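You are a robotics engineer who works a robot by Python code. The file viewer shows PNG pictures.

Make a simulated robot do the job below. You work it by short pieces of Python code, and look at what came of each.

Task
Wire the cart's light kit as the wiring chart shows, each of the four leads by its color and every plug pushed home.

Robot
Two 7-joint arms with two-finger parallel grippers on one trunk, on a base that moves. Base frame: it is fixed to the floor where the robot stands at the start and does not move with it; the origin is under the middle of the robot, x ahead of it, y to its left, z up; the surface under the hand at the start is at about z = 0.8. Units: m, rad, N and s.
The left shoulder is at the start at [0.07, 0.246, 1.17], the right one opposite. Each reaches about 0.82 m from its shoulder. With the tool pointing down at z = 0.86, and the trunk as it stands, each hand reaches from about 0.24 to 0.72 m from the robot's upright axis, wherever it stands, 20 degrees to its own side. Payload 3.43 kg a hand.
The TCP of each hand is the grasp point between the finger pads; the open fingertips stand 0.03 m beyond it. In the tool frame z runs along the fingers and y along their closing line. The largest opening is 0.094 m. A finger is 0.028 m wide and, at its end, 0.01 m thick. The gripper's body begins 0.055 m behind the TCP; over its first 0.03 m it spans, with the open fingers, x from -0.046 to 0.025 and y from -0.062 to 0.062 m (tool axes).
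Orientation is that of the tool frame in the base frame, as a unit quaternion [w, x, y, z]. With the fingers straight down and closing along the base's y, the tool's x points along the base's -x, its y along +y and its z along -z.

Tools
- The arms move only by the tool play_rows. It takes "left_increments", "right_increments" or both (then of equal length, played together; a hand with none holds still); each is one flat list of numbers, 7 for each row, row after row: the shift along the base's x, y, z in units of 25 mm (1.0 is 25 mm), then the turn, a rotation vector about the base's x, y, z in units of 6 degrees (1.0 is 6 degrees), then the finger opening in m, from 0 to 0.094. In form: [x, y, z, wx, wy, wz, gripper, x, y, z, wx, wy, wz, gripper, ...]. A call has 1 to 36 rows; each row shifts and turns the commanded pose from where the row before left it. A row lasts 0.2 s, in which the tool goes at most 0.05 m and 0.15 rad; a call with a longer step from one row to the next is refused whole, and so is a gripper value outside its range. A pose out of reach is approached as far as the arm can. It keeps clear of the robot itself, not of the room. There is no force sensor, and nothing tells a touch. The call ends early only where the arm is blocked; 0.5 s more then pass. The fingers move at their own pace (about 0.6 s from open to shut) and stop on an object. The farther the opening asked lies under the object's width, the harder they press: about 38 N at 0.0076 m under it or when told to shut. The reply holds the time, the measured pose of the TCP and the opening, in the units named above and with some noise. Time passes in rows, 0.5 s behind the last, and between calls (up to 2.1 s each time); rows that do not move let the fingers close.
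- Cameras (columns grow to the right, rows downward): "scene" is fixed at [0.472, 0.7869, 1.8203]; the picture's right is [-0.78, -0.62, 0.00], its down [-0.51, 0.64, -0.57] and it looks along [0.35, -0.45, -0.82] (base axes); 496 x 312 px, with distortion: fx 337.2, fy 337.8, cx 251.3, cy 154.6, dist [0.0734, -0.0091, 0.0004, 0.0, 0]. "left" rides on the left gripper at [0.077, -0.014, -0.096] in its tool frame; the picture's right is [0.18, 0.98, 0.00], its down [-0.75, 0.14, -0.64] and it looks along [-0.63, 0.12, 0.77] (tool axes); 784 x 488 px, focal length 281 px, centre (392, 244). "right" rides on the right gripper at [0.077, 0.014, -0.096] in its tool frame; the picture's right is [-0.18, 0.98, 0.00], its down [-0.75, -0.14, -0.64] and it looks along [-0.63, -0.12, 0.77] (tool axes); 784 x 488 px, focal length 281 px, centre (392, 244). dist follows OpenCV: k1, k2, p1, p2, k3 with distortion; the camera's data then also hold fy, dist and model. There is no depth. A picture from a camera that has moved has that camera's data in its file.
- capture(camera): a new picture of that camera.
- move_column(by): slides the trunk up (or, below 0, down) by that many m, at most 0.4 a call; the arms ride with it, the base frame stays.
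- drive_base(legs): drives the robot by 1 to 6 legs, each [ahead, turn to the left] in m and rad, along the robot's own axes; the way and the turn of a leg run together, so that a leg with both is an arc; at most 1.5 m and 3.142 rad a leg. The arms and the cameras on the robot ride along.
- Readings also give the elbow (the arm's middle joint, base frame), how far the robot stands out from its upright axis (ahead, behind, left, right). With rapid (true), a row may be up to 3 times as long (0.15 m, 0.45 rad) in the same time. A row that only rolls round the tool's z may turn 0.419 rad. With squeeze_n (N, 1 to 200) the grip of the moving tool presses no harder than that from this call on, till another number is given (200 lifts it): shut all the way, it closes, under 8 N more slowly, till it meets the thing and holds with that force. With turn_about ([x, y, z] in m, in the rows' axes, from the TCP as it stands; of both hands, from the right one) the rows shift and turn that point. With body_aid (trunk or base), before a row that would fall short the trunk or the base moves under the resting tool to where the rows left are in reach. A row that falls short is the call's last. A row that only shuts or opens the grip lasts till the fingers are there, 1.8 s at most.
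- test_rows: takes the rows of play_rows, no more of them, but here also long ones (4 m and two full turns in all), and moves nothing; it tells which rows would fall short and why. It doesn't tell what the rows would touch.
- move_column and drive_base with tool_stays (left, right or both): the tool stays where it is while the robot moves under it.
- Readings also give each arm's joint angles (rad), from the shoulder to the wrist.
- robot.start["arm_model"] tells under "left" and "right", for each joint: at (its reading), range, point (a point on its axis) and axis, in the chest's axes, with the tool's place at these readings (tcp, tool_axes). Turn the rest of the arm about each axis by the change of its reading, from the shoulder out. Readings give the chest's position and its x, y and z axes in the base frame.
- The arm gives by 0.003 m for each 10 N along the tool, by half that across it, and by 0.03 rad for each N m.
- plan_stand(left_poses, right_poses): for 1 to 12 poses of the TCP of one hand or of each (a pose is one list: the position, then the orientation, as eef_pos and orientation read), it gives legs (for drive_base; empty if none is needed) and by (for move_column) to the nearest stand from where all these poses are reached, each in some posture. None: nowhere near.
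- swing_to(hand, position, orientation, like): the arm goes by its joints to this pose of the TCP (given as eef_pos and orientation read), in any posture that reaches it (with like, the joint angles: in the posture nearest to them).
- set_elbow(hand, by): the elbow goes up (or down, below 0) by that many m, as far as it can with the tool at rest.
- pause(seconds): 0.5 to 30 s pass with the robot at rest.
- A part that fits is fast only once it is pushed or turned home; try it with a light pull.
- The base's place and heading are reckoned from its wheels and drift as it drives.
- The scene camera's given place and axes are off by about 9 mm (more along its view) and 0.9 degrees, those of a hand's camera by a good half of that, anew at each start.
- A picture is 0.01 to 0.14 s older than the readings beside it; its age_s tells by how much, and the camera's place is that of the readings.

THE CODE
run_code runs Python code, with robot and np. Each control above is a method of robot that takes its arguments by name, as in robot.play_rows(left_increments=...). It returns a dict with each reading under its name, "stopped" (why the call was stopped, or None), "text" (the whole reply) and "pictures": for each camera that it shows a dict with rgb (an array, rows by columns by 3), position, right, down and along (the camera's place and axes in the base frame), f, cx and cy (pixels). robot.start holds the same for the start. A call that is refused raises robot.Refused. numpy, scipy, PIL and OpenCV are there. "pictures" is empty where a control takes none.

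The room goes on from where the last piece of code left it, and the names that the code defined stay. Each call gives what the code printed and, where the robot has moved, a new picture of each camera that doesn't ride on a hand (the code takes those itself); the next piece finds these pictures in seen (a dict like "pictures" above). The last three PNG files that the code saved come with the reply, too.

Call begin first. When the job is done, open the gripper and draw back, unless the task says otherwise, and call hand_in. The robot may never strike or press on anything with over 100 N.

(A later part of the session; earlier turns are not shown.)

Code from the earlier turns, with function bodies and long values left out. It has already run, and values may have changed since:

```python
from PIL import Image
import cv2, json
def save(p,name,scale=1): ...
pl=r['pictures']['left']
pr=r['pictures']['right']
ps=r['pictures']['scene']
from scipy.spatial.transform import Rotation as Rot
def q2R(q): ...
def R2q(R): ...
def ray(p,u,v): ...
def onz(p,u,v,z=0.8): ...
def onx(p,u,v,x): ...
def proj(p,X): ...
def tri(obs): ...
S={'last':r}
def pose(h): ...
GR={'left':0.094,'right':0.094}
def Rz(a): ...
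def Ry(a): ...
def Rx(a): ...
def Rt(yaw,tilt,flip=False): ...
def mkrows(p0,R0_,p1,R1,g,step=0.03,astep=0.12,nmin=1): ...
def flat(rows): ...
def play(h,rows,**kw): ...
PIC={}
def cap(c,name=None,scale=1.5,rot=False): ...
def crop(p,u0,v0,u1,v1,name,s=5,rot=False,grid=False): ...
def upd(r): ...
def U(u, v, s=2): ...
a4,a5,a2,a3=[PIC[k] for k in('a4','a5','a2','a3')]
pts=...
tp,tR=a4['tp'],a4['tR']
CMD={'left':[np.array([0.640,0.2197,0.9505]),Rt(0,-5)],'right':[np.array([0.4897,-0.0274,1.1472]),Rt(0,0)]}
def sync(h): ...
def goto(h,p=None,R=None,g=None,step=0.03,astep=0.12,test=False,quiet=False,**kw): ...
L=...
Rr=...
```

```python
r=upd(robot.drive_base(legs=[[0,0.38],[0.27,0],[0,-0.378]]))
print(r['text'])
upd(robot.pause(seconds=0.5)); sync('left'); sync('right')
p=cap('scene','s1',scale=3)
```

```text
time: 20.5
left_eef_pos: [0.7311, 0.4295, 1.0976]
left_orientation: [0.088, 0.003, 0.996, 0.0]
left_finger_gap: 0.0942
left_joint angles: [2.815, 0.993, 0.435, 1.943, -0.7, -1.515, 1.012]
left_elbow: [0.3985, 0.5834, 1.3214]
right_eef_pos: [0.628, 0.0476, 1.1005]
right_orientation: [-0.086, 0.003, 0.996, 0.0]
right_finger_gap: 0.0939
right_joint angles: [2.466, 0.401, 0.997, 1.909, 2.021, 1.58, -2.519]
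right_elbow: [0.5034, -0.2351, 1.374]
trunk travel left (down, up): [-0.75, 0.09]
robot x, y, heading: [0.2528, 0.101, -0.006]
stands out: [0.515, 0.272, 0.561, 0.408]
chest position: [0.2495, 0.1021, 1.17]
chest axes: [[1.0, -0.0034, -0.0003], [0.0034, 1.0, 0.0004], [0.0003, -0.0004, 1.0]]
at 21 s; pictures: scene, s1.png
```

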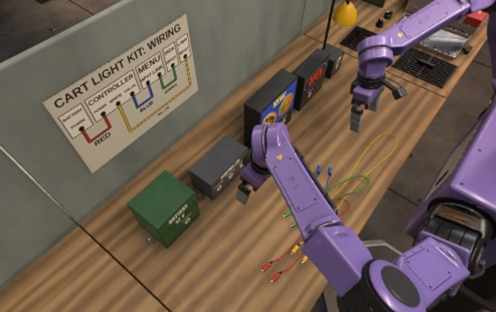

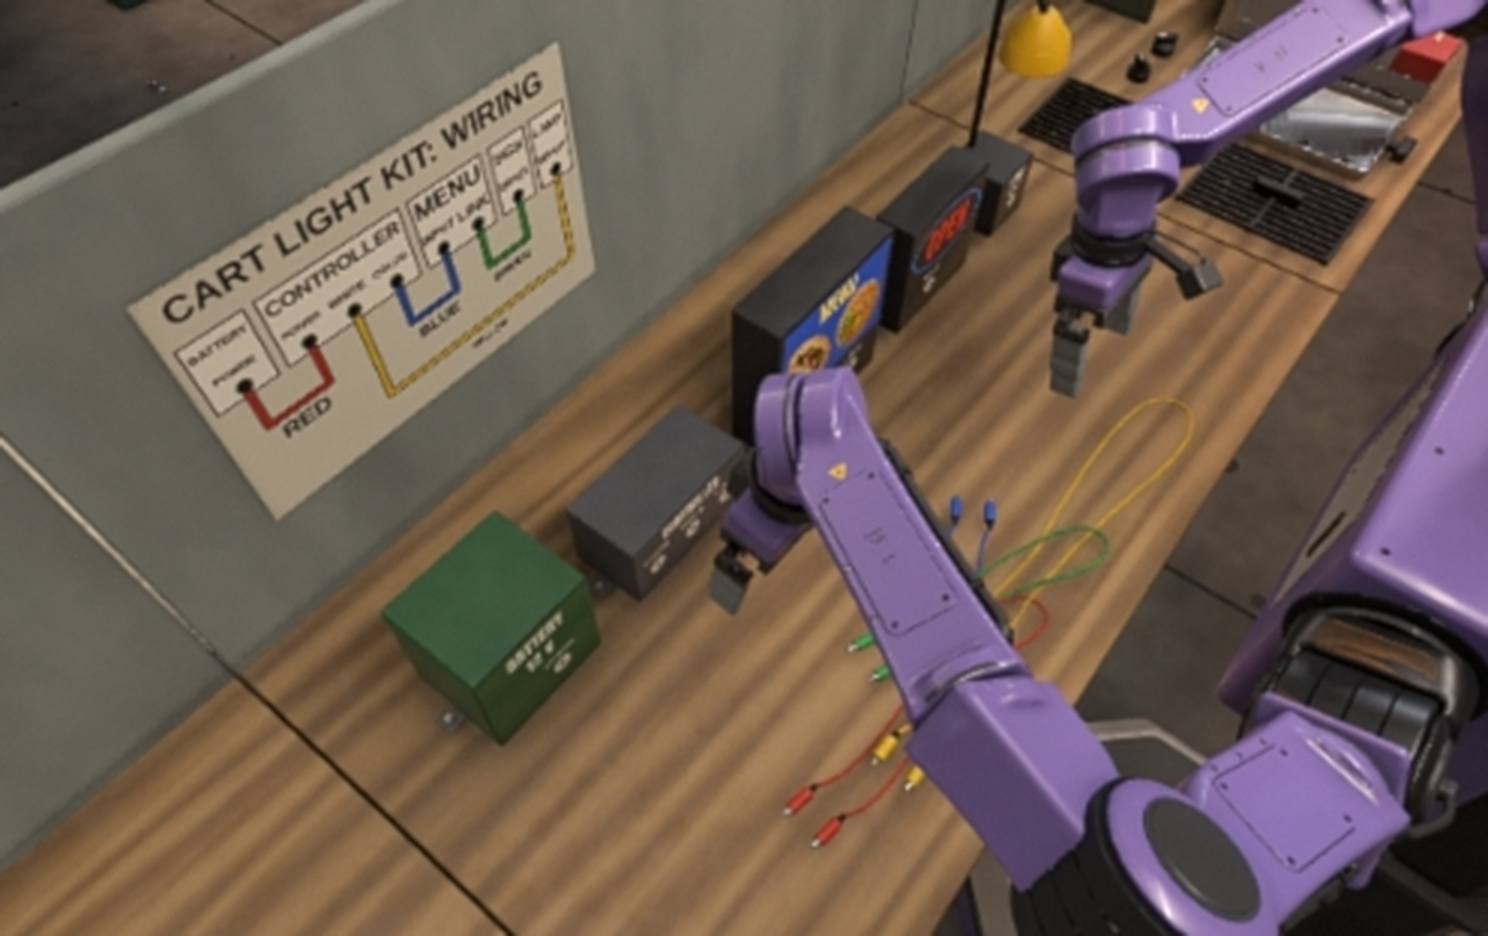

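```python
o,d=ray(ps,1035/3,62/3); print('shade',[o+d*(y-o[1])/d[1] for y in(-0.30,-0.35,-0.40)])
goto('right',[0.60,-0.18,1.05],Rt(0,20))
for i in range(3):
    p=cap('left'); print(p['position'],p['along'],p['right'])
CAL={'left':[],'right':[]}
def capavg(h,name=None,n=4,**kw):
    L=[cap(h) for _ in range(n-1)]+[cap(h,name,**kw)]
    p=L[-1]
    M=np.mean([np.stack([q['right'],q['down'],q['along']],1) for q in L],0)
    u,s,vt=np.linalg.svd(M); M=u@vt
    p['position']=np.mean([q['position'] for q in L],0); p['right'],p['down'],p['along']=M.T
    p['rgb']=np.round(np.mean([q['rgb'] for q in L],0)).astype(np.uint8); p['hand']=h
    return p
for i,(P,yaw,tilt) in enumerate([((0.80,0.45,0.93),0,30),((0.80,0.42,0.92),35,30),((0.80,0.45,0.93),-35,30)]):
    goto('left',P,Rt(yaw,tilt)); upd(robot.pause(seconds=0.5))
    CAL['left'].append(capavg('left','k%d'%i,rot=True,scale=1))
```

```text
shade [array([ 0.8962, -0.3   ,  1.0697]), array([ 0.9157, -0.35  ,  1.0352]), array([ 0.9352, -0.4   ,  1.0006])]
right at [ 0.6071 -0.1326  1.0609] err [ 7.1 47.4 10.9] ang [-0.09  5.99 -0.13] gap 0.0939
[0.6398 0.4161 1.1812] [ 0.7568  0.1152 -0.6435] [-0.1763  0.9838 -0.0311]
[0.6398 0.4161 1.1812] [ 0.7568  0.1152 -0.6435] [-0.1763  0.9838 -0.0311]
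[0.6398 0.4161 1.1812] [ 0.7568  0.1152 -0.6435] [-0.1763  0.9838 -0.0311]
left at [0.8014 0.4503 0.9325] err [1.4 0.3 2.5] ang [-0.19  0.2  -0.17] gap 0.0942
left at [0.8003 0.4195 0.9231] err [ 0.3 -0.5  3.1] ang [-0.14 -0.19 -0.1 ] gap 0.0942
left at [0.8    0.4497 0.9331] err [ 0.  -0.3  3.1] ang [-0.12 -0.07  0.29] gap 0.0942
at 31 s; pictures: scene, k0.png, k1.png, k2.png
```

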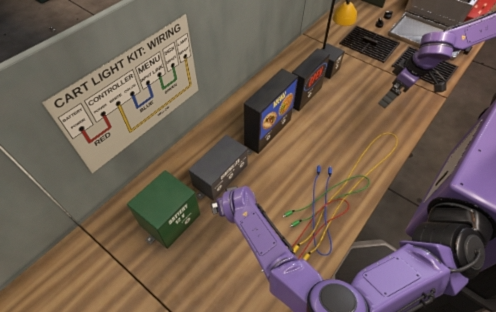

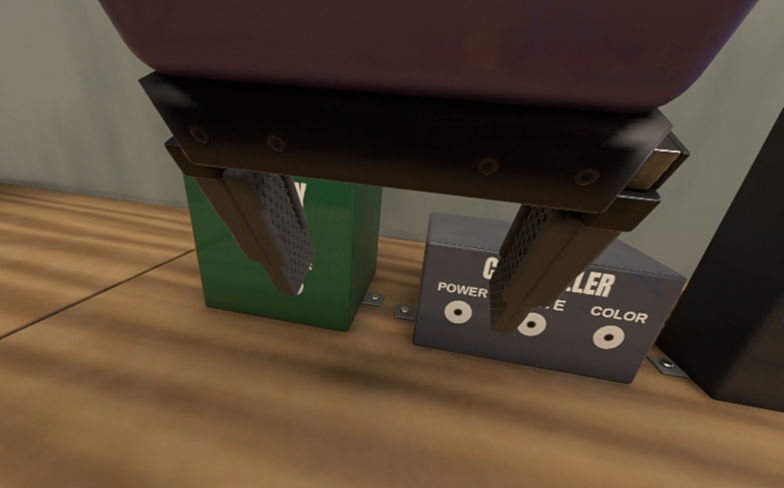

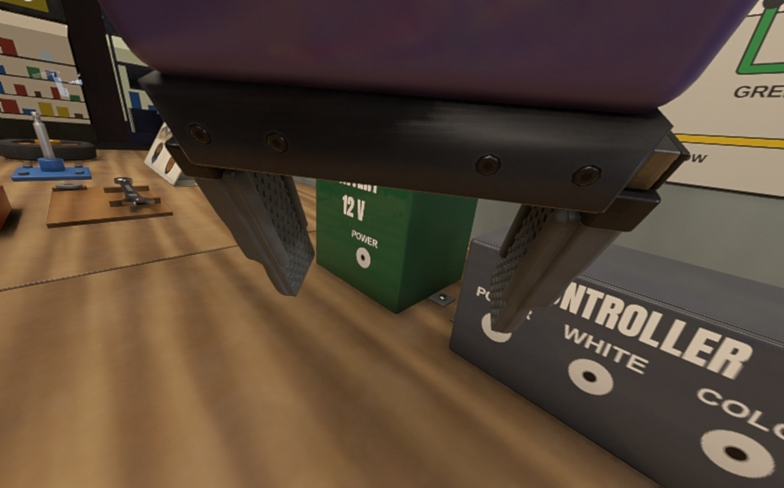

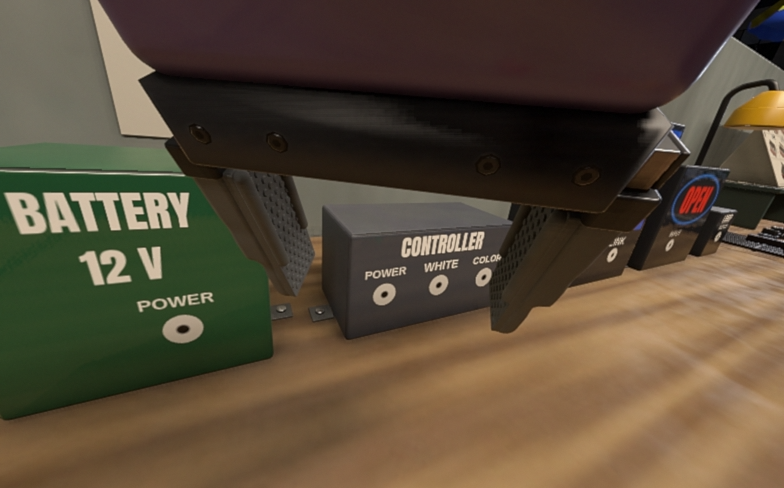

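```python
for i in range(4):
    r=upd(robot.pause(seconds=0.5)); p=cap('left'); print(pose('left')[0],p['position'],p['along'],p['right'], pose('right')[0])
print(r['text'])
sync('right')
goto('right',[0.60,-0.18,1.05],Rt(0,20),test=True)
```

```text
[0.8    0.4497 0.933 ] [0.6991 0.5025 0.9788] [ 0.8318 -0.4339 -0.3461] [ 0.4297  0.8981 -0.0931] [ 0.6085 -0.1344  1.0621]
[0.8    0.4497 0.933 ] [0.6991 0.5025 0.9788] [ 0.8318 -0.4338 -0.3461] [ 0.4296  0.8982 -0.0931] [ 0.6085 -0.1344  1.0621]
[0.8    0.4497 0.933 ] [0.6991 0.5025 0.9788] [ 0.8318 -0.4338 -0.3461] [ 0.4296  0.8982 -0.0931] [ 0.6085 -0.1344  1.0621]
[0.8    0.4497 0.933 ] [0.6991 0.5025 0.9788] [ 0.8319 -0.4338 -0.3461] [ 0.4296  0.8982 -0.0931] [ 0.6085 -0.1344  1.0621]
time: 33.0
left_eef_pos: [0.8, 0.4497, 0.933]
left_orientation: [0.248, 0.288, 0.922, -0.077]
left_finger_gap: 0.0942
left_joint angles: [2.241, 1.196, 0.565, 1.791, -1.084, -0.756, -0.045]
left_elbow: [0.4289, 0.6107, 1.224]
right_eef_pos: [0.6085, -0.1344, 1.0621]
right_orientation: [0.122, 0.001, 0.993, -0.002]
right_finger_gap: 0.0939
right_joint angles: [2.751, 1.265, 0.684, 2.506, 1.232, 1.67, -2.539]
right_elbow: [0.3774, -0.4138, 1.257]
trunk travel left (down, up): [-0.75, 0.09]
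robot x, y, heading: [0.2528, 0.101, -0.006]
stands out: [0.605, 0.272, 0.583, 0.589]
chest position: [0.25, 0.1019, 1.1681]
chest axes: [[1.0, -0.0034, -0.0001], [0.0034, 1.0, 0.0], [0.0001, 0.0, 1.0]]
right hand would fall short: row 1, 2 (row 1: joint 4 at its end (1 is at the shoulder); short by 0.022 m and 0.052 rad; the last pose is in reach with the trunk moved by -0.1 m; with body_aid the robot looks for a place from which the rows are in reach)
at 33 s; pictures: scene
```

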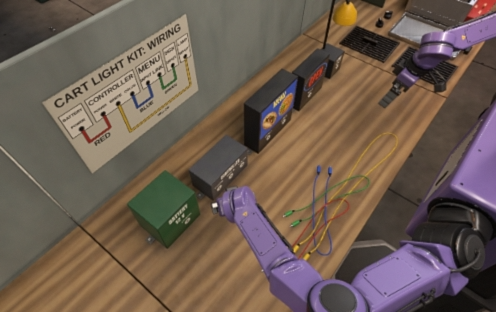

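```python
def goto(h,p=None,R=None,g=None,step=0.03,astep=0.12,test=False,quiet=False,check=True,**kw):
    p0,Ra=CMD[h]
    p=p0 if p is None else np.array(p,float)
    if R is None:R=Ra
    rows=mkrows(p0,Ra,p,R,GR[h] if g is None else g,step,astep)
    if test or (check and len(rows)>1):
        t=robot.test_rows(**{h+'_increments':flat(rows[:36])})
        ok='every row is in reach' in t['text']
        if test: print(t['text']); return ok
        if not ok: raise RuntimeError(t['text'])
    if g is not None: GR[h]=g
    r=play(h,rows,**kw)
    p1,Rb=pose(h)
    CMD[h]=[p,R]
    bad=r.get('stopped') or 'short' in r['text']
    if not quiet or bad: print(h,'at',p1,'err',np.round((p1-p)*1000,1),'ang',np.round(np.degrees(Rot.from_matrix(Rb@R.T).as_rotvec()),2),'gap',r[h+'_finger_gap'])
    if bad: sync(h); raise RuntimeError(r['text'])
    return r
def snap(h,name=None,**kw):
    p=cap(h,name,**kw); p['hand']=h; return p
def rest(t=0.5): return upd(robot.pause(seconds=t))
for i,(P,R) in enumerate([((0.78,0.30,0.95),Rt(0,48)),((0.80,0.33,0.90),Rx(20)@Rt(0,12)),((0.78,0.30,0.93),Rx(-25)@Rt(10,30)),((0.78,0.14,0.92),Rt(-25,30)),((0.77,0.17,0.92),Rt(40,25)),((0.80,0.10,0.91),Rt(0,30))]):
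    goto('left',P,R); rest()
    CAL['left'].append(snap('left','k%d'%(i+3),rot=True,scale=1))
```

```text
left at [0.7773 0.3    0.9499] err [-2.7  0.  -0.1] ang [-0.21 -0.01 -0.09] gap 0.0942
left at [0.7995 0.3306 0.9019] err [-0.5  0.6  1.9] ang [-0.1  -0.02  0.12] gap 0.0942
left at [0.7798 0.3012 0.9314] err [-0.2  1.2  1.4] ang [ 0.1  -0.21 -0.17] gap 0.0942
left at [0.7794 0.1388 0.9221] err [-0.6 -1.2  2.1] ang [ 0.27 -0.1  -0.15] gap 0.0942
left at [0.7705 0.1698 0.9223] err [ 0.5 -0.2  2.3] ang [0.25 0.13 0.31] gap 0.0942
left at [0.7992 0.099  0.9119] err [-0.8 -1.   1.9] ang [ 0.41 -0.13  0.23] gap 0.0942
at 47 s; pictures: scene, k6.png, k7.png, k8.png
```

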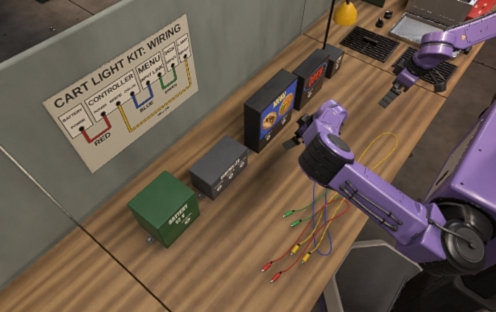

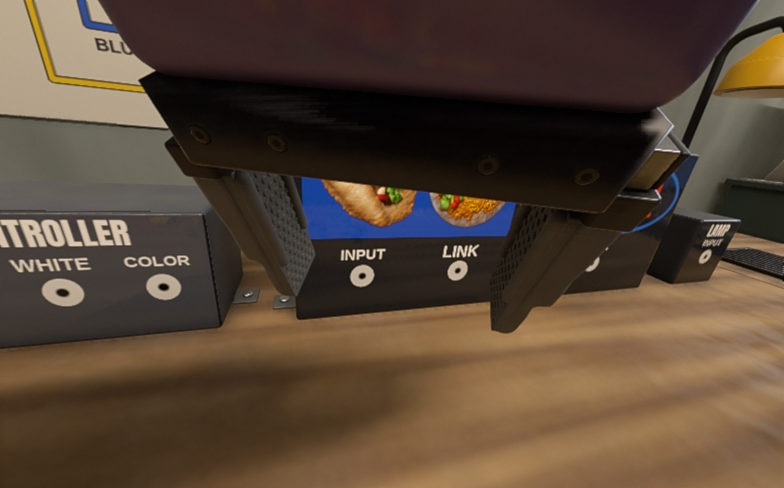

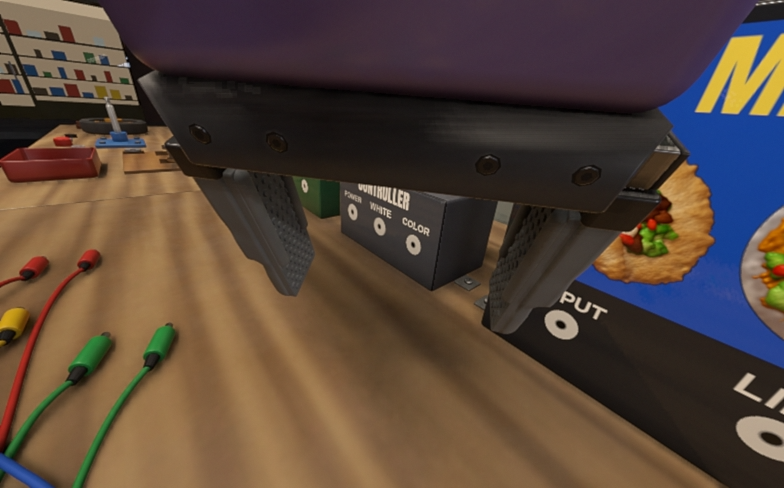

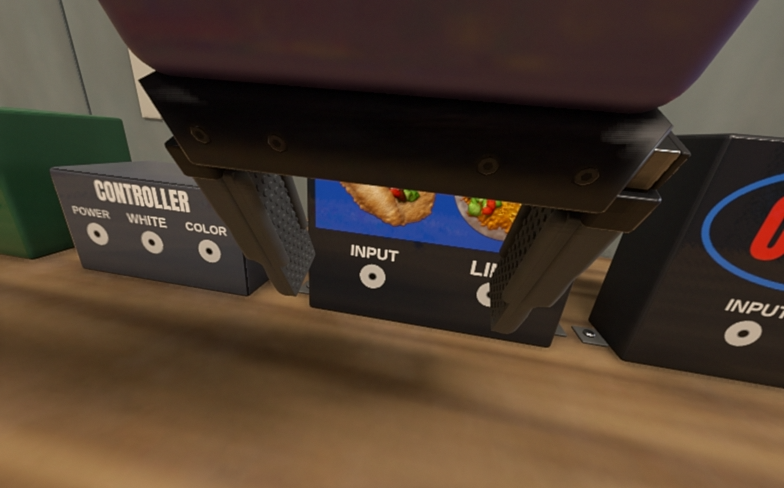

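```python
goto('left',[0.72,0.55,1.0],Rt(0,20))
goto('right',[0.72,-0.12,0.98],Rt(0,25))
for i,(P,R) in enumerate([((0.76,-0.25,0.95),Rt(0,45)),((0.79,-0.27,0.91),Rt(-25,30)),((0.79,-0.16,0.91),Rx(20)@Rt(0,20)),((0.78,-0.05,0.92),Rt(35,30)),((0.78,0.0,0.92),Rx(-20)@Rt(-30,30)),((0.79,0.14,0.92),Rt(0,30)),((0.79,0.22,0.91),Rt(50,30)),((0.80,0.30,0.91),Rt(30,15))]):
    goto('right',P,R); rest()
    CAL['right'].append(snap('right','m%d'%(i),rot=True,scale=1))
im=np.vstack([np.hstack([np.rot90(CAL['right'][2*j+i]['rgb'],2) for i in range(2)]) for j in range(2)]); Image.fromarray(im).save('mm0.png')
im=np.vstack([np.hstack([np.rot90(CAL['right'][4+2*j+i]['rgb'],2) for i in range(2)]) for j in range(2)]); Image.fromarray(im).save('mm1.png')
```

```text
left at [0.7234 0.5469 1.0009] err [ 3.4 -3.1  0.9] ang [-0.04 -0.15  0.23] gap 0.0942
right at [ 0.7196 -0.1213  0.9769] err [-0.4 -1.3 -3.1] ang [ 0.25 -0.07 -0.06] gap 0.0939
right at [ 0.7583 -0.2506  0.9488] err [-1.7 -0.6 -1.2] ang [ 0.15 -0.03 -0.06] gap 0.0939
right at [ 0.788  -0.2705  0.9089] err [-2.  -0.5 -1.1] ang [ 0.29 -0.21  0.1 ] gap 0.0939
right at [ 0.7883 -0.1628  0.9093] err [-1.7 -2.8 -0.7] ang [ 0.28 -0.41 -0.36] gap 0.0939
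right at [ 0.7766 -0.0519  0.9204] err [-3.4 -1.9  0.4] ang [ 0.1  -0.11 -0.15] gap 0.0939
right at [ 0.777  -0.0022  0.918 ] err [-3.  -2.2 -2. ] ang [ 0.02 -0.26  0.17] gap 0.0939
right at [0.7868 0.1388 0.9197] err [-3.2 -1.2 -0.3] ang [-0.19 -0.27 -0.17] gap 0.0939
right at [0.7886 0.2178 0.9076] err [-1.4 -2.2 -2.4] ang [ 0.31 -0.16 -0.09] gap 0.0939
right at [0.7982 0.2972 0.909 ] err [-1.8 -2.8 -1. ] ang [ 0.34  0.22 -0.14] gap 0.0939
at 71 s; pictures: scene, m7.png, mm0.png, mm1.png
```

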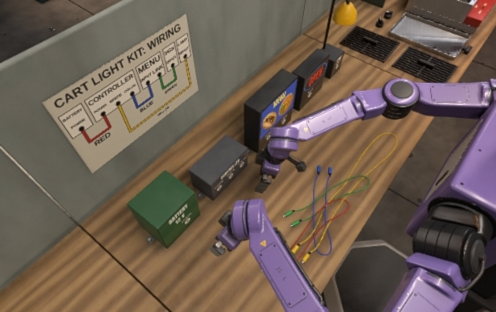

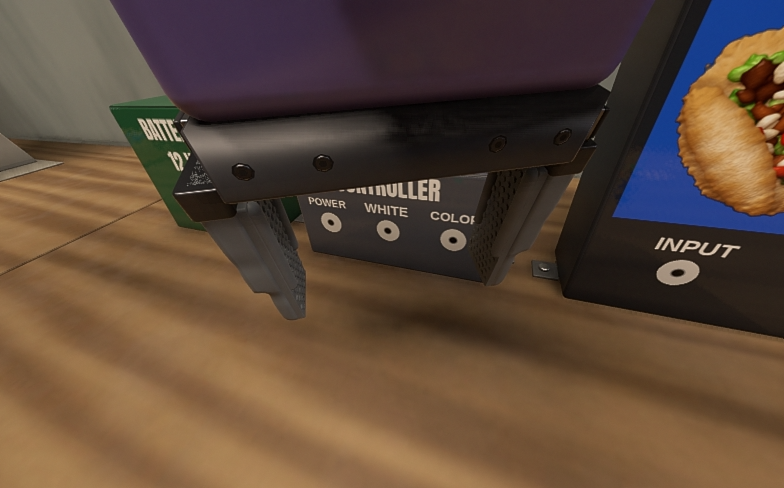

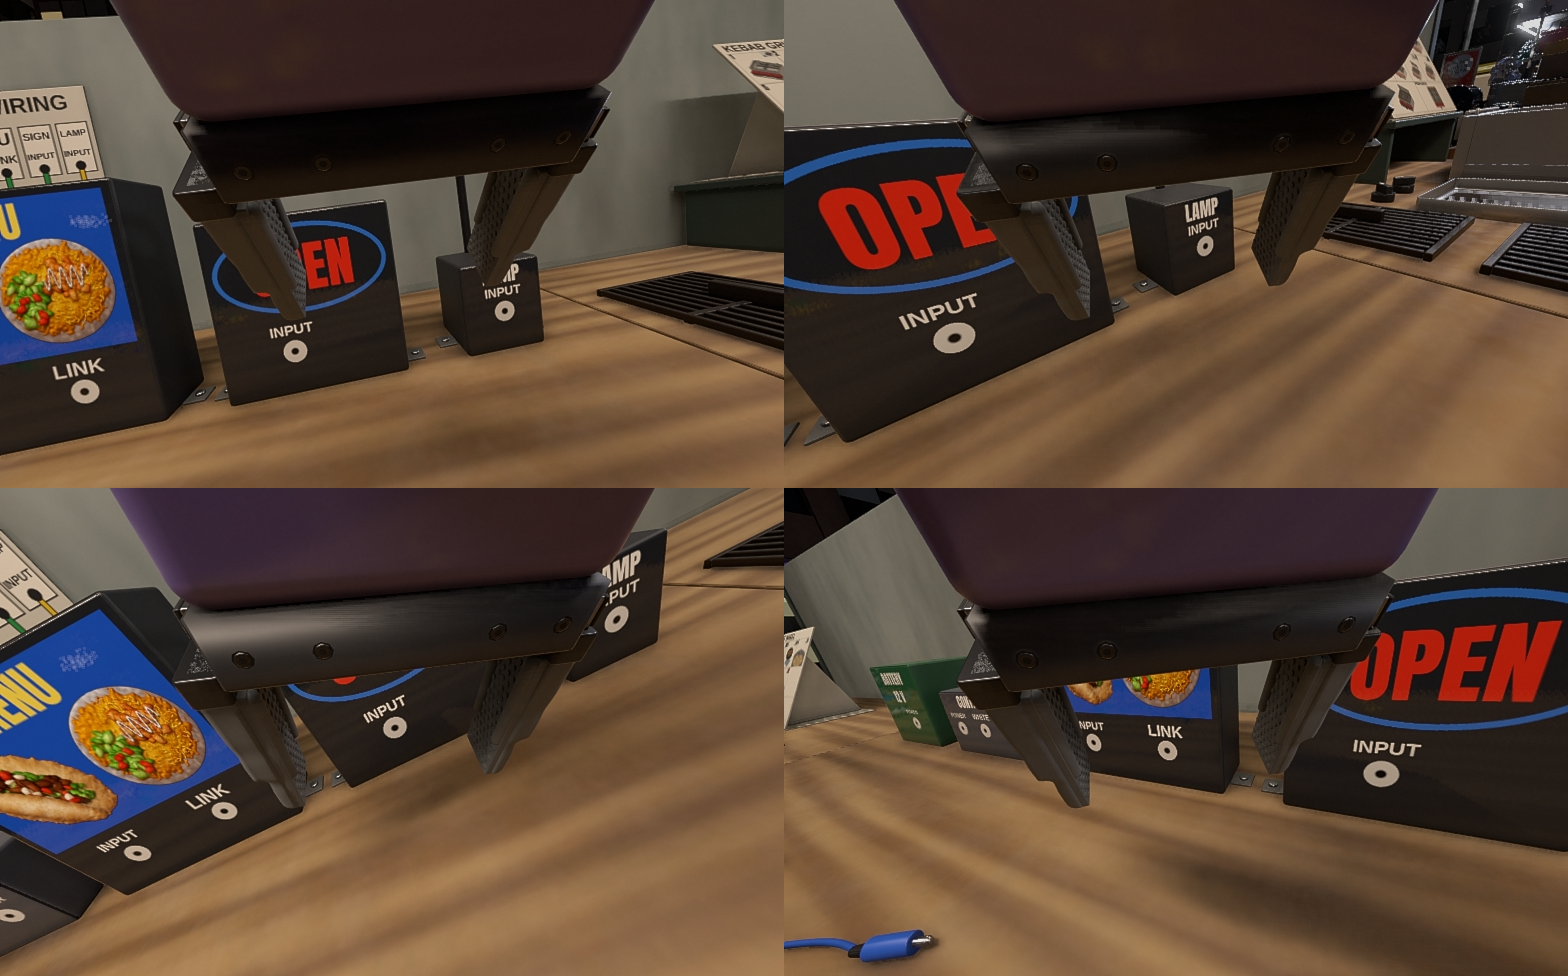

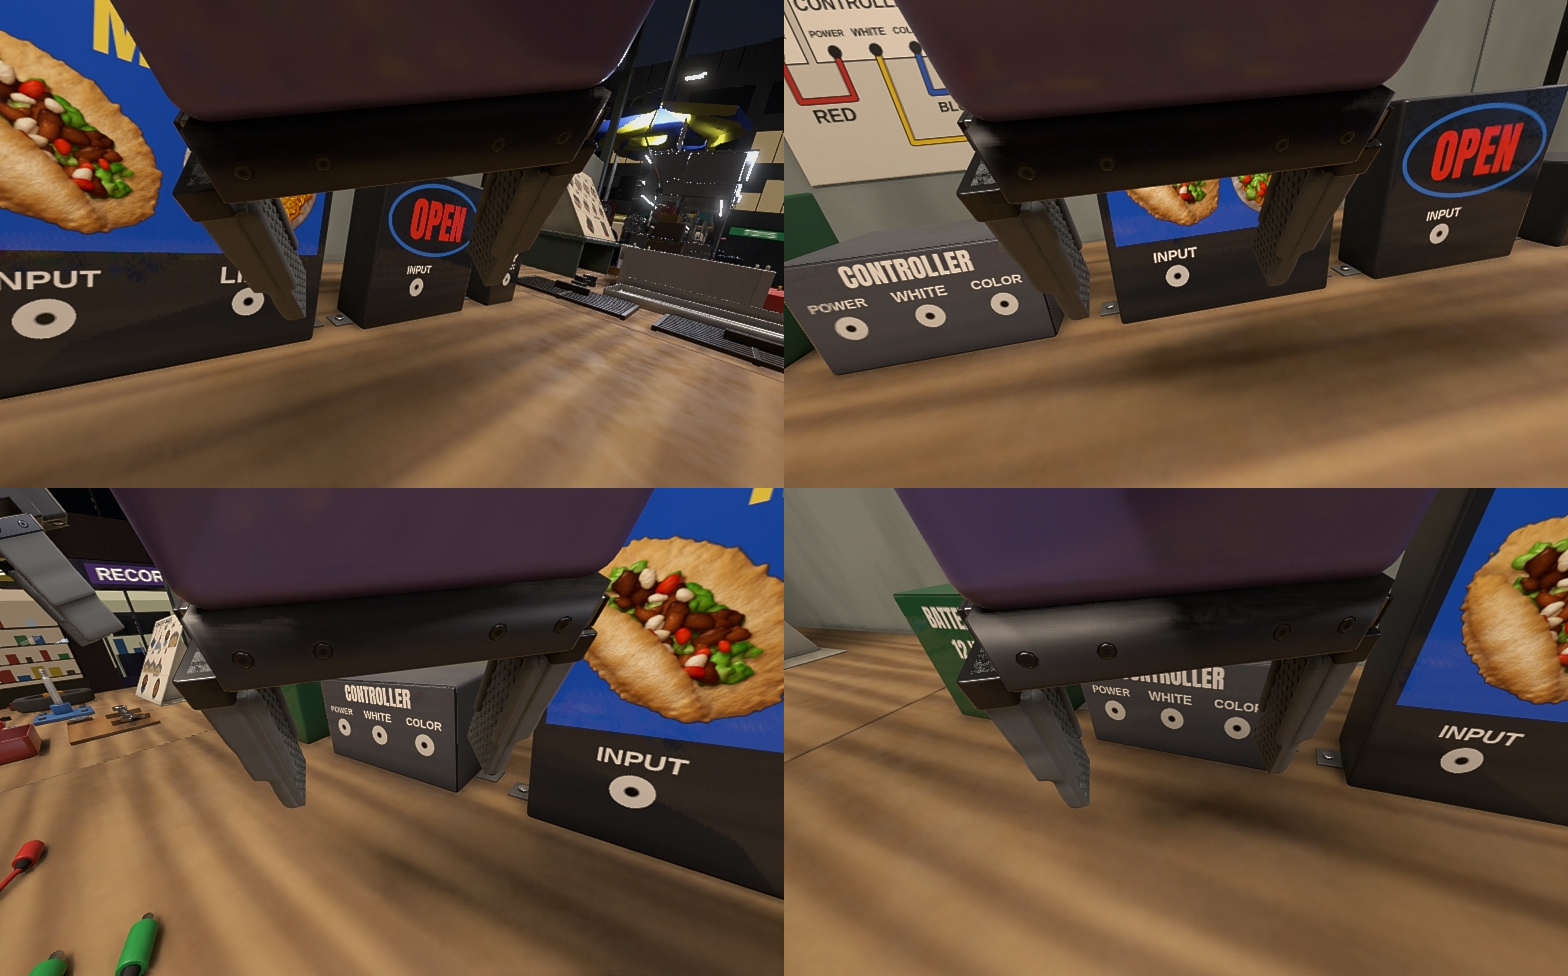

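```python
from scipy.optimize import least_squares
from scipy import ndimage as ndi
SK={'bat':[0.9,0.546,0.843],'cP':[0.9,0.397,0.843],'cW':[0.9,0.337,0.843],'cC':[0.9,0.277,0.843],'mI':[0.9,0.121,0.843],'mL':[0.9,0.03,0.843],'sg':[0.9,-0.165,0.843],'lp':[0.9,-0.36,0.843]}
SK={k:np.array(v) for k,v in SK.items()}
print(tri([(CAL['right'][0],*U(85,391,1)),(CAL['right'][2],*U(224,811-488,1))]),tri([(CAL['right'][0],*U(295,351,1)),(CAL['right'][1],*U(954-784,338,1))]),tri([(CAL['right'][0],*U(504,311,1)),(CAL['right'][2],*U(616,618-488,1))]))
def rectify(p,O,ex,ey,half,res):
    hx,hy=(half,half) if np.isscalar(half) else half
    nx,ny=int(round(hx/res)),int(round(hy/res))
    a,b=np.meshgrid(np.arange(-nx,nx+1)*res,np.arange(-ny,ny+1)*res)
    X=np.asarray(O)+a[...,None]*np.asarray(ex)+b[...,None]*np.asarray(ey)
    uv=proj(p,X.reshape(-1,3)).reshape(a.shape+(2,)).astype(np.float32)
    uv[((X-p['position'])@p['along'])<0.005]=-100
    return cv2.remap(p['rgb'],uv[...,0],uv[...,1],cv2.INTER_CUBIC)
def disc(p,O,half=0.035,res=0.00025):
    if (O-p['position'])@p['along']<0.03: return None
    im=rectify(p,O,[0,-1,0],[0,0,-1],half,res); g=im.min(2).astype(float)
    n=g.shape[0]//2; best=None
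    g=ndi.gaussian_filter(g,1)
    hi=np.percentile(g,98); lo=np.percentile(g,30)
    if hi<90: return None
    m=ndi.binary_fill_holes(g>(hi+lo)/2); lab,k=ndi.label(m)
    for i in range(1,k+1):
        mm=(lab==i); A=mm.sum()*res**2
        if not 2.2e-4<A<5.5e-4: continue
        c=max(cv2.findContours(mm.astype(np.uint8),cv2.RETR_EXTERNAL,cv2.CHAIN_APPROX_NONE)[0],key=len)[:,0].astype(float)
        cy,cx=ndi.center_of_mass(mm); rr=np.hypot(c[:,0]-cx,c[:,1]-cy)*res
        if rr.std()<0.00035:
            X=O+np.array([0,-(cx-n)*res,-(cy-n)*res])
            if best is None or np.linalg.norm(X-O)<np.linalg.norm(best[0]-O): best=(X,rr.mean(),rr.std())
    return best
OBS=[]
for h in CAL:
    for i,p in enumerate(CAL[h]):
        for k,O in SK.items():
            b=disc(p,O)
            if b is not None:
                OBS.append((h,i,k,proj(p,b[0]))); print(h,i,k,b[0],round(b[1]*1000,2),round(b[2]*1000,2))
```

```text
(array([0.892 , 0.0084, 0.8517]), [0.0015, 0.0015]) (array([ 0.8591, -0.1744,  0.8671]), [0.0003, 0.0003]) (array([ 0.9098, -0.3784,  0.8452]), [0.0015, 0.0015])
left 0 cP [0.9    0.3993 0.8461] 11.22 0.1
left 0 cC [0.9    0.2795 0.8464] 11.04 0.11
left 1 bat [0.9    0.5469 0.8474] 11.31 0.16
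left 1 cW [0.9    0.3379 0.8469] 10.98 0.08
left 1 cC [0.9    0.2789 0.8468] 11.14 0.11
left 2 bat [0.9    0.5512 0.8441] 11.22 0.08
left 2 cP [0.9    0.3997 0.8453] 11.24 0.09
left 2 cW [0.9    0.3394 0.8458] 11.27 0.12
left 2 cC [0.9    0.2796 0.8463] 11.38 0.16
left 2 mL [0.9    0.0264 0.8483] 11.32 0.19
left 2 sg [ 0.9    -0.1549  0.8499] 11.44 0.34
left 3 bat [0.9    0.5498 0.8451] 11.27 0.12
left 3 cP [0.9    0.399  0.8455] 11.18 0.09
left 3 cW [0.9    0.3391 0.8457] 11.1 0.09
left 3 cC [0.9    0.2796 0.8459] 11.01 0.1
left 3 mI [0.9    0.1263 0.8463] 10.9 0.12
left 3 mL [0.9    0.028  0.8466] 10.88 0.1
left 4 bat [0.9    0.5513 0.8459] 11.41 0.16
left 4 cP [0.9    0.3997 0.8455] 11.27 0.1
left 4 cW [0.9    0.339  0.8454] 11.2 0.09
left 4 cC [0.9    0.2788 0.8453] 11.26 0.15
left 5 cW [0.9    0.34   0.8472] 11.26 0.1
left 5 cC [0.9    0.28   0.8473] 11.11 0.12
left 5 mI [0.9    0.1261 0.8476] 10.99 0.13
left 5 mL [0.9    0.0278 0.8477] 10.94 0.09
left 6 cW [0.9    0.3407 0.8451] 11.19 0.08
left 6 cC [0.9    0.2803 0.8454] 11.12 0.1
left 6 mI [0.9    0.1248 0.8462] 11.16 0.12
left 6 mL [0.9    0.0252 0.8468] 11.17 0.12
left 6 lp [ 0.9    -0.3723  0.8491] 11.07 0.26
left 7 cP [0.9    0.3966 0.8501] 11.35 0.2
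left 7 cW [0.9    0.3366 0.8497] 11.25 0.13
left 7 cC [0.9    0.277  0.8493] 11.18 0.16
left 7 mI [0.9    0.1234 0.8483] 11.0 0.13
left 8 cP [0.9    0.4042 0.8444] 11.41 0.11
left 8 cW [0.9    0.3429 0.8445] 11.34 0.11
left 8 cC [0.9    0.282  0.8446] 11.27 0.1
left 8 mI [0.9    0.1254 0.8448] 11.25 0.14
left 8 sg [ 0.9    -0.1586  0.8454] 11.07 0.09
right 0 mL [0.9    0.014  0.8486] 10.61 0.09
right 0 sg [ 0.9    -0.1639  0.8496] 10.63 0.09
right 0 lp [ 0.9    -0.3745  0.8509] 10.52 0.11
right 1 sg [ 0.9    -0.1658  0.8459] 10.68 0.09
right 1 lp [ 0.9    -0.3769  0.8478] 10.56 0.12
right 2 mI [0.9    0.1124 0.8452] 10.52 0.12
right 2 mL [0.9    0.0166 0.8457] 10.54 0.09
right 2 sg [ 0.9    -0.16    0.8466] 10.58 0.11
right 2 lp [ 0.9    -0.3697  0.8477] 10.51 0.11
right 3 bat [0.9    0.5302 0.8483] 10.88 0.25
right 3 cP [0.9    0.3845 0.8485] 10.73 0.21
right 3 cW [0.9    0.3264 0.8486] 10.69 0.2
right 3 mI [0.9    0.1195 0.8489] 10.61 0.15
right 3 mL [0.9    0.0236 0.8491] 10.6 0.15
right 3 sg [ 0.9    -0.1528  0.8494] 10.52 0.08
right 4 mI [0.9    0.1179 0.8481] 10.73 0.12
right 4 sg [ 0.9    -0.1573  0.8504] 10.72 0.14
right 5 cP [0.9    0.3885 0.8479] 10.7 0.1
right 5 cW [0.9    0.3306 0.8481] 10.65 0.1
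right 5 cC [0.9    0.2729 0.8483] 10.59 0.12
right 5 mI [0.9    0.1237 0.849 ] 10.65 0.15
right 5 sg [ 0.9    -0.1499  0.8501] 10.64 0.11
right 6 cP [0.9    0.3954 0.8484] 10.7 0.15
right 6 cW [0.9    0.3376 0.8483] 10.65 0.17
right 6 cC [0.9    0.28   0.8483] 10.62 0.12
right 6 mI [0.9    0.131  0.8482] 10.55 0.1
right 7 cP [0.9    0.3984 0.8467] 10.67 0.14
right 7 cW [0.9    0.3405 0.8472] 10.58 0.11
right 7 cC [0.9    0.283  0.8476] 10.57 0.12
right 7 mI [0.9    0.1353 0.8486] 10.42 0.13
at 71 s; pictures: none, as the robot has not moved
```

```python
keys=list(SK)
def corr(p,c):
    q=dict(p); M=np.stack([p['right'],p['down'],p['along']],1)
    u,s,vt=np.linalg.svd(M); M=u@vt
    q['position']=p['position']+M@c[:3]; M=M@Rot.from_rotvec(c[3:6]).as_matrix()
    q['right'],q['down'],q['along']=M.T; q['f']=p['f']*(1+c[6]); return q
def unpack(x): return {'left':x[:7],'right':x[7:14]},{k:x[14+3*i:17+3*i] for i,k in enumerate(keys)}
def res(x,fw=1e4):
    C,Sx=unpack(x); out=[]
    cc={(h,i):corr(p,C[h]) for h in CAL for i,p in enumerate(CAL[h])}
    for h,i,k,uv in OBS: out+=list(proj(cc[h,i],Sx[k])-uv)
    out+=[x[6]*fw,x[13]*fw]
    return np.array(out)
x0=np.r_[np.zeros(14),np.concatenate([SK[k] for k in keys])]
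for fw in (1,1e4):
    sol=least_squares(res,x0,x_scale=1e-3,args=(fw,),loss='soft_l1')
    C,Sx=unpack(sol.x); print('rms',np.sqrt(np.mean(sol.fun**2)))
    for h in C: print(h,C[h][:3]*1000,np.degrees(C[h][3:6]),C[h][6])
    for k in Sx: print(k,Sx[k])
rr=sol.fun[:-2].reshape(-1,2)
for h in CAL:
    for i in range(len(CAL[h])):
        print(h,i,np.round([rr[j] for j,o in enumerate(OBS) if o[:2]==(h,i)],1).tolist())
```

```text
rms 0.6324832564813166
left [2.8039 3.6471 2.0964] [ 0.714  -0.2486  0.1183] 0.0016096057000519232
right [ 1.0115  0.4395 -9.7622] [0.3584 0.0495 0.2498] 0.004283188750695234
bat [0.9014 0.5514 0.8458]
cP [0.9009 0.4013 0.846 ]
cW [0.9011 0.3408 0.8461]
cC [0.901  0.281  0.8461]
mI [0.9022 0.1264 0.8454]
mL [0.9015 0.0267 0.8456]
sg [ 0.9012 -0.1581  0.8455]
lp [ 0.9023 -0.3776  0.8451]
rms 0.6395412639546042
left [2.7569 3.6141 2.3389] [ 0.7051 -0.2521  0.1224] 5.715679465096423e-07
right [ 1.3637  0.4056 -9.0063] [ 0.35   -0.0267  0.2468] 8.874815688935931e-07
bat [0.9013 0.5513 0.8459]
cP [0.9008 0.4012 0.846 ]
cW [0.901  0.3408 0.8461]
cC [0.901  0.2809 0.8462]
mI [0.9022 0.1263 0.8455]
mL [0.9014 0.0266 0.8456]
sg [ 0.9009 -0.1582  0.8456]
lp [ 0.902  -0.3778  0.8452]
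left 0 [[-0.1, -0.2], [-0.3, 0.1]]
left 1 [[0.7, 0.3], [1.1, -0.0], [1.3, -0.2]]
left 2 [[-0.2, -0.0], [-0.0, 0.0], [-0.2, 0.3], [-0.2, 0.3], [0.8, 0.2], [0.5, 0.1]]
left 3 [[0.6, 0.0], [0.4, 0.0], [-0.4, 0.1], [-0.8, 0.1], [-0.6, 0.1], [-1.4, -0.2]]
left 4 [[-0.5, 0.4], [0.0, 0.2], [-0.2, 0.4], [-0.1, 0.4]]
left 5 [[-0.7, -0.5], [-0.7, -0.4], [0.1, 0.5], [0.3, 0.4]]
left 6 [[1.5, -1.0], [0.9, -0.8], [0.4, -0.5], [0.3, -0.5], [-0.1, -0.2]]
left 7 [[1.0, -0.7], [0.8, -0.8], [0.7, -0.9], [0.6, -1.1]]
left 8 [[-0.8, 0.7], [-1.3, 0.9], [-1.3, 0.9], [-1.4, 1.0], [-1.4, 0.4]]
right 0 [[-0.4, 0.5], [0.1, 0.1], [-0.2, -0.1]]
right 1 [[0.4, 0.2], [0.1, -0.0]]
right 2 [[0.3, 0.7], [1.0, 0.0], [0.4, 0.0], [0.1, 0.2]]
right 3 [[-0.5, -0.1], [-0.0, -0.1], [-0.2, 0.0], [-0.6, -0.1], [0.1, -0.3], [-0.5, -0.8]]
right 4 [[-0.3, -0.8], [0.3, -0.8]]
right 5 [[0.4, -0.8], [0.0, -0.3], [0.3, -0.3], [1.3, -0.3], [1.9, -0.4]]
right 6 [[0.1, 0.2], [-0.2, 0.3], [-0.1, 0.4], [1.3, 0.9]]
right 7 [[-1.1, 0.6], [-1.5, 0.5], [-1.7, 0.3], [-1.0, -0.0]]
at 71 s; pictures: none, as the robot has not moved
```

```python
SK=Sx; CC=C
def snap(h,name=None,**kw):
    p=cap(h,name,**kw); p['hand']=h; q=corr(p,CC[h]); q['raw']=p
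    if name: PIC[name]=q
    return q
a4c,a5c=corr(a4,CC['left']),corr(a5,CC['left'])
for k,(A,B) in pts.items(): print(k,tri([(a4c,*U(*A)),(a5c,*U(*B))]))
k0=corr(CAL['left'][0],CC['left']); tp,tR=k0['tp'],k0['tR']
for (u,v) in [(593,591),(629,508),(985,660),(979,565)]:
    o,d=ray(k0,*U(u,v)); o=tR.T@(o-tp); d=tR.T@d; y=0.047 if u<800 else -0.047
    print((u,v),o+d*(y-o[1])/d[1])
def cmask(rgb,col):
    hsv=cv2.cvtColor(rgb,cv2.COLOR_RGB2HSV).astype(int); H,Sa,V=hsv[...,0],hsv[...,1],hsv[...,2]
    if col=='r': return ((H<6)|(H>172))&(Sa>125)&(V>50)
    if col=='g': return (H>45)&(H<85)&(Sa>90)&(V>35)
    if col=='b': return (H>100)&(H<122)&(Sa>100)&(V>45)
    if col=='y': return (H>=19)&(H<32)&(Sa>165)&(V>80)
def axis(yaw,pit=0): return np.array([np.cos(np.radians(yaw))*np.cos(np.radians(pit)),np.sin(np.radians(yaw))*np.cos(np.radians(pit)),np.sin(np.radians(pit))])
TH=np.linspace(0,2*np.pi,40,endpoint=False)
def ring(c,a,r):
    e1=np.cross(a,[0,0,1.]); e1/=np.linalg.norm(e1); e2=np.cross(a,e1)
    return c+r*(np.cos(TH)[:,None]*e1+np.sin(TH)[:,None]*e2)
from scipy.spatial import ConvexHull
def sil(p,F,a,L,r): return proj(p,np.vstack([ring(F,a,r),ring(F-a*L,a,r)]))
def sdist(P,Q):
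    eq=ConvexHull(P).equations; return (Q@eq[:,:2].T+eq[:,2]).max(1)
def bodycontour(p,col,c,up=4):
    uv=proj(p,c); px=p['f']/((c-p['position'])@p['along']); w=int(px*0.035)
    u0,v0=max(0,int(uv[0])-w),max(0,int(uv[1])-w); sub=p['rgb'][v0:int(uv[1])+w,u0:int(uv[0])+w]
    sub=cv2.resize(sub,None,fx=up,fy=up,interpolation=cv2.INTER_CUBIC)
    m=cmask(sub,col).astype(np.uint8); kz=int(px*0.0065*up)|1
    m=cv2.morphologyEx(m,cv2.MORPH_OPEN,cv2.getStructuringElement(cv2.MORPH_ELLIPSE,(kz,kz)))
    lab,n=ndi.label(m)
    if n==0: return None
    cs=np.array(ndi.center_of_mass(m,lab,range(1,n+1)))[:,::-1]/up+[u0,v0]
    i=np.argmin(np.linalg.norm(cs-uv,axis=1))+1
    mm=(cmask(sub,col)&ndi.binary_dilation(lab==i,iterations=max(2,kz//4))).astype(np.uint8)
    ct=max(cv2.findContours(mm,cv2.RETR_EXTERNAL,cv2.CHAIN_APPROX_NONE)[0],key=len)[:,0].astype(float)
    ct=ct[sdist(ct,ct)>-1.5]
    return (ct+0.5)/up-0.5+[u0,v0]
for col,F,yaw in (('y',[0.589,0.41,0.808],90),('r',[0.587,0.51,0.808],83),('g',[0.638,0.337,0.808],70),('r',[0.626,0.505,0.808],83)):
    F=np.array(F); cts=[bodycontour(p,col,F-axis(yaw)*0.013) for p in(a4c,a5c)]
    s=least_squares(lambda x:np.concatenate([sdist(sil(p,x[:3],axis(x[3]*1e3),x[4],x[5]),c) for p,c in zip((a4c,a5c),cts)]),np.r_[F,yaw/1e3,0.026,0.007],x_scale=1e-3,loss='soft_l1',diff_step=1e-4)
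    print(col,s.x,np.sqrt(np.mean(s.fun**2)))
```

```text
r1tip (array([0.6304, 0.5176, 0.8095]), [0.0003, 0.0003])
r1back (array([0.6244, 0.4739, 0.8086]), [0.0006, 0.0006])
r2tip (array([0.591 , 0.5247, 0.809 ]), [0.0002, 0.0002])
r2back (array([0.5857, 0.48  , 0.8105]), [0.0006, 0.0006])
y1tip (array([0.5904, 0.4219, 0.8089]), [0.0001, 0.0001])
y1back (array([0.5898, 0.3773, 0.8089]), [0.0004, 0.0004])
g2tip (array([0.6438, 0.3484, 0.8076]), [0.0001, 0.0001])
g2back (array([0.6282, 0.3063, 0.8079]), [0.0008, 0.0008])
(593, 591) [0.0131 0.047  0.0261]
(629, 508) [-0.0127  0.047   0.0254]
(985, 660) [ 0.0151 -0.047   0.0229]
(979, 565) [-0.0107 -0.047   0.0243]
y [0.5906 0.4134 0.8073 0.0881 0.0263 0.0065] 0.5449919430326386
r [0.5903 0.5153 0.808  0.0809 0.0243 0.0059] 0.6120016465177829
g [0.6407 0.3391 0.807  0.0695 0.0253 0.0059] 0.48701442642972126
r [0.6297 0.509  0.8076 0.0803 0.0243 0.0058] 0.6011612682497351
at 71 s; pictures: none, as the robot has not moved
```

```python
goto('right',[0.74,0.26,0.98],Rt(80,40))
goto('left',[0.72,0.50,0.93],Rt(0,22),g=0.013)
goto('right',[0.73,0.35,1.0],Rt(90,48)); rest()
p=snap('right','n1',rot=True,scale=2)
tp,tR=pose('left')
im=rectify(p,tp+tR@np.array([0,-0.012,-0.05]),-tR[:,0],tR[:,2],(0.10,0.10),0.0002)
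im=im.copy()
for z in (-0.055,0,0.025,0.03): cv2.line(im,(0,int(500+(z+0.05)/0.0002)),(1000,int(500+(z+0.05)/0.0002)),(0,255,0),1)
for x in (-0.046,-0.014,0,0.014): cv2.line(im,(int(500-x/0.0002),0),(int(500-x/0.0002),1000),(0,255,0),1)
Image.fromarray(im).save('n1r.png')
```

```text
Traceback (most recent call last):
  File "code19", line 2, in <module>
    goto('right',[0.74,0.26,0.98],Rt(80,40))
    ~~~~^^^^^^^^^^^^^^^^^^^^^^^^^^^^^^^^^^^^
  File "code14", line 11, in goto
    if not ok: raise RuntimeError(t['text'])
               ^^^^^^^^^^^^^^^^^^^^^^^^^^^^^
RuntimeError: right hand would fall short: row 6, 7, 8, 9 (row 6: joint 7 at its end (1 is at the shoulder); short by 0.01 m and 0.105 rad; another posture of the arm reaches the last pose; with body_aid the robot looks for a place from which the rows are in reach)
at 71 s; pictures: scene
```

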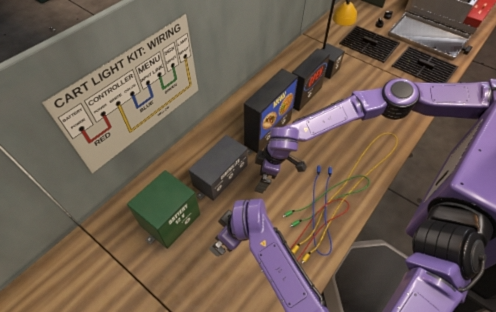

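```python
AM=robot.start['arm_model']
def chest():
    r=S['last']; return np.array(r['chest position']),np.array(r['chest axes']).T
def fk(h,q,full=False):
    m=AM[h]; R=np.eye(3); t=np.zeros(3); P=[]
    for i in range(7):
        a=np.array(m['axis'][i]); a=a/np.linalg.norm(a); pt=np.array(m['point'][i])
        P.append(R@pt+t)
        Ri=Rot.from_rotvec(a*(q[i]-m['at'][i])).as_matrix()
        t=R@(pt-Ri@pt)+t; R=R@Ri
    cp,cR=chest()
    p=cR@(R@np.array(m['tcp'])+t)+cp; Rr=cR@R@np.array(m['tool_axes']).T
    if full: return p,Rr,np.array(P)@cR.T+cp
    return p,Rr
def ik(h,p,R,q0,w=0.002):
    lo,hi=np.array(AM[h]['range']).T
    def f(q):
        a,B=fk(h,q); return np.r_[a-p,0.2*Rot.from_matrix(B@R.T).as_rotvec(),w*(q-q0)]
    s=least_squares(f,np.clip(q0,lo+0.02,hi-0.02),bounds=(lo+0.01,hi-0.01))
    return s.x,np.linalg.norm(s.fun[:6]),np.minimum(s.x-lo,hi-s.x).min()
def joints(h): return np.array(S['last'][h+'_joint angles'])
for h in('left','right'): print(joints(h),fk(h,joints(h))[0],pose(h)[0])
q=joints('right'); qa=q.copy(); qa[4]-=np.pi; qa[5]*=-1; qa[6]+=np.pi
print(qa,fk('right',qa)[0])
for P,yaw,t in [((0.80,0.30,0.91),30,15),((0.73,0.35,1.0),90,48),((0.82,0.42,0.90),80,25),((0.55,0.39,0.83),90,22),((0.63,0.32,0.83),70,22),((0.87,-0.16,0.87),0,22),((0.87,-0.38,0.87),0,22),((0.87,0.03,0.87),0,22),((0.65,0.11,0.83),-50,22)]:
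    for q0 in (q,qa):
        s=ik('right',np.array(P),Rt(yaw,t),q0); print(P,yaw,np.round(s[0],2),round(s[1],4),round(s[2],2))
```

```text
[ 2.492  1.662  0.717  1.99  -1.265 -1.59   0.85 ] [0.7225 0.5463 1.002 ] [0.7216 0.5467 1.0011]
[ 1.506 -0.407  1.337  0.674  1.162  1.382 -2.943] [0.7986 0.2964 0.9092] [0.7984 0.2972 0.9088]
[ 1.506  -0.407   1.337   0.674  -1.9796 -1.382   0.1986] [0.9054 0.2519 0.9764]
(0.8, 0.3, 0.91) 30 [ 1.4  -0.39  1.55  0.68  0.86  1.48 -2.98] 0.0037 0.01
(0.8, 0.3, 0.91) 30 [ 1.39 -0.39  1.57  0.68 -1.44 -1.49  1.02] 0.0037 0.01
(0.73, 0.35, 1.0) 90 [ 1.87 -0.08  1.11  1.48  1.57  0.27 -2.99] 0.0459 0.01
(0.73, 0.35, 1.0) 90 [ 1.21 -0.09  1.89  1.23 -1.41 -1.15 -0.11] 0.0 0.31
(0.82, 0.42, 0.9) 80 [ 1.57 -0.39  1.1   0.91  1.32  0.61 -2.99] 0.0974 0.01
(0.82, 0.42, 0.9) 80 [ 1.32 -0.39  1.57  0.67 -1.4  -0.98 -0.1 ] 0.07 0.01
(0.55, 0.39, 0.83) 90 [ 1.46 -0.39  1.15  1.37  1.1   0.89 -2.99] 0.0212 0.01
(0.55, 0.39, 0.83) 90 [ 1.15 -0.38  1.4   1.23 -1.64 -1.24  0.45] 0.0 0.02
(0.63, 0.32, 0.83) 70 [ 1.4  -0.19  1.24  1.39  0.98  1.06 -2.94] 0.0 0.07
(0.63, 0.32, 0.83) 70 [ 1.22 -0.14  1.41  1.39 -1.71 -1.24  0.76] 0.0 0.26
(0.87, -0.16, 0.87) 0 [ 1.53  0.82  1.28  1.51  0.96  1.13 -2.62] 0.0001 0.38
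(0.87, -0.16, 0.87) 0 [ 1.44  0.84  1.4   1.51 -1.6  -1.19  1.13] 0.0001 1.0
(0.87, -0.38, 0.87) 0 [ 1.9   0.97  0.65  1.31  1.57  0.71 -2.99] 0.0187 0.01
(0.87, -0.38, 0.87) 0 [ 1.36  1.09  1.5   1.2  -1.34 -1.08  0.43] 0.0 1.07
(0.87, 0.03, 0.87) 0 [ 1.52  0.35  1.28  1.34  0.88  1.26 -2.35] 0.0001 0.65
(0.87, 0.03, 0.87) 0 [ 1.41  0.38  1.43  1.34 -1.64 -1.36  1.48] 0.0001 0.78
(0.65, 0.11, 0.83) -50 [ 1.43  0.11  1.22  1.72  0.55  1.9  -1.17] 0.0001 0.51
(0.65, 0.11, 0.83) -50 [ 2.03 -0.31  0.72  1.72 -1.05 -1.09  2.93] 0.0001 0.07
at 71 s; pictures: none, as the robot has not moved
```

```python
goto('right',[0.72,0.05,1.0],Rt(10,15))
goto('right',[0.66,-0.05,1.12],Rt(10,0))
q=joints('right'); print(q)
Pt=np.array([0.66,0.0,1.10]); Rr=Rt(45,20)
qt,e,mg=ik('right',Pt,Rr,np.array([1.9,0.4,1.3,1.8,-1.5,-1.4,0.8])); print(qt,e,mg)
for s in np.linspace(0,1,11):
    p_,R_=fk('right',q+(qt-q)*s); print(round(s,1),p_,R_[:,2])
```

```text
right at [0.7183 0.0494 0.9972] err [-1.7 -0.6 -2.8] ang [ 0.3  -0.09  0.11] gap 0.0939
right at [ 0.6603 -0.0503  1.1188] err [ 0.3 -0.3 -1.2] ang [ 0.26 -0.32 -0.02] gap 0.0939
[ 2.203  0.852  1.309  2.042  1.407  1.927 -2.805]
[ 2.102   0.9239  1.3894  2.2342 -0.9024 -1.506   0.9574] 1.8557923689783788e-05 0.2790245847886528
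0.0 [ 0.66   -0.0506  1.1197] [ 0.007   0.0067 -1.    ]
0.1 [ 0.7372 -0.0346  1.136 ] [ 0.4354  0.0865 -0.896 ]
0.2 [ 0.7895 -0.0059  1.1816] [ 0.7332  0.2331 -0.6389]
0.3 [0.8051 0.0334 1.2373] [ 0.838   0.4359 -0.3283]
0.4 [0.7835 0.0767 1.2821] [ 0.7473  0.6601 -0.0756]
0.5 [0.7353 0.1144 1.2994] [0.5169 0.8554 0.0321]
0.6 [0.6785 0.1366 1.2825] [ 0.2417  0.9695 -0.0406]
0.7 [0.6327 0.136  1.2366] [ 0.0247  0.9636 -0.2662]
0.8 [0.6128 0.11   1.1773] [-0.056   0.8245 -0.5631]
0.9 [0.6239 0.0619 1.1252] [ 0.0268  0.5693 -0.8217]
1.0 [0.66 0.   1.1 ] [ 0.2419  0.2418 -0.9397]
at 76 s; pictures: scene
```

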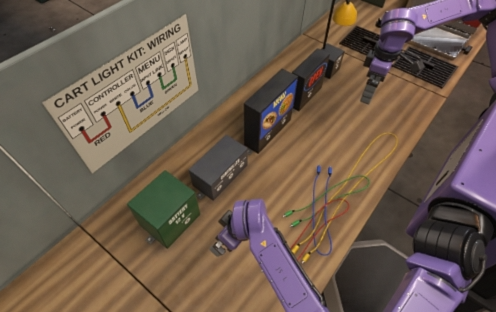

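```python
try:
    r=upd(robot.swing_to(hand='right',position=list(Pt),orientation=R2q(Rr),like=[float(x) for x in qt])); print(r['text'])
    rest(); sync('right'); sync('left')
except robot.Refused as e: print('refused',e)
```

```text
time: 79.8
left_eef_pos: [0.7215, 0.5473, 1.0013]
left_orientation: [0.176, -0.003, 0.984, 0.001]
left_finger_gap: 0.0942
left_joint angles: [2.494, 1.662, 0.721, 1.99, -1.262, -1.595, 0.852]
left_elbow: [0.3323, 0.6366, 1.1507]
right_eef_pos: [0.6603, -0.0008, 1.0986]
right_orientation: [0.163, -0.376, 0.91, 0.068]
right_finger_gap: 0.0939
right_joint angles: [2.192, 0.913, 1.304, 2.231, -0.885, -1.445, 0.922]
right_elbow: [0.482, -0.3589, 1.2771]
trunk travel left (down, up): [-0.75, 0.09]
robot x, y, heading: [0.2528, 0.101, -0.006]
stands out: [0.495, 0.272, 0.6, 0.527]
chest position: [0.25, 0.1027, 1.1679]
chest axes: [[1.0, -0.0034, 0.0], [0.0034, 1.0, 0.0001], [0.0, -0.0001, 1.0]]
at 80 s; pictures: scene
```

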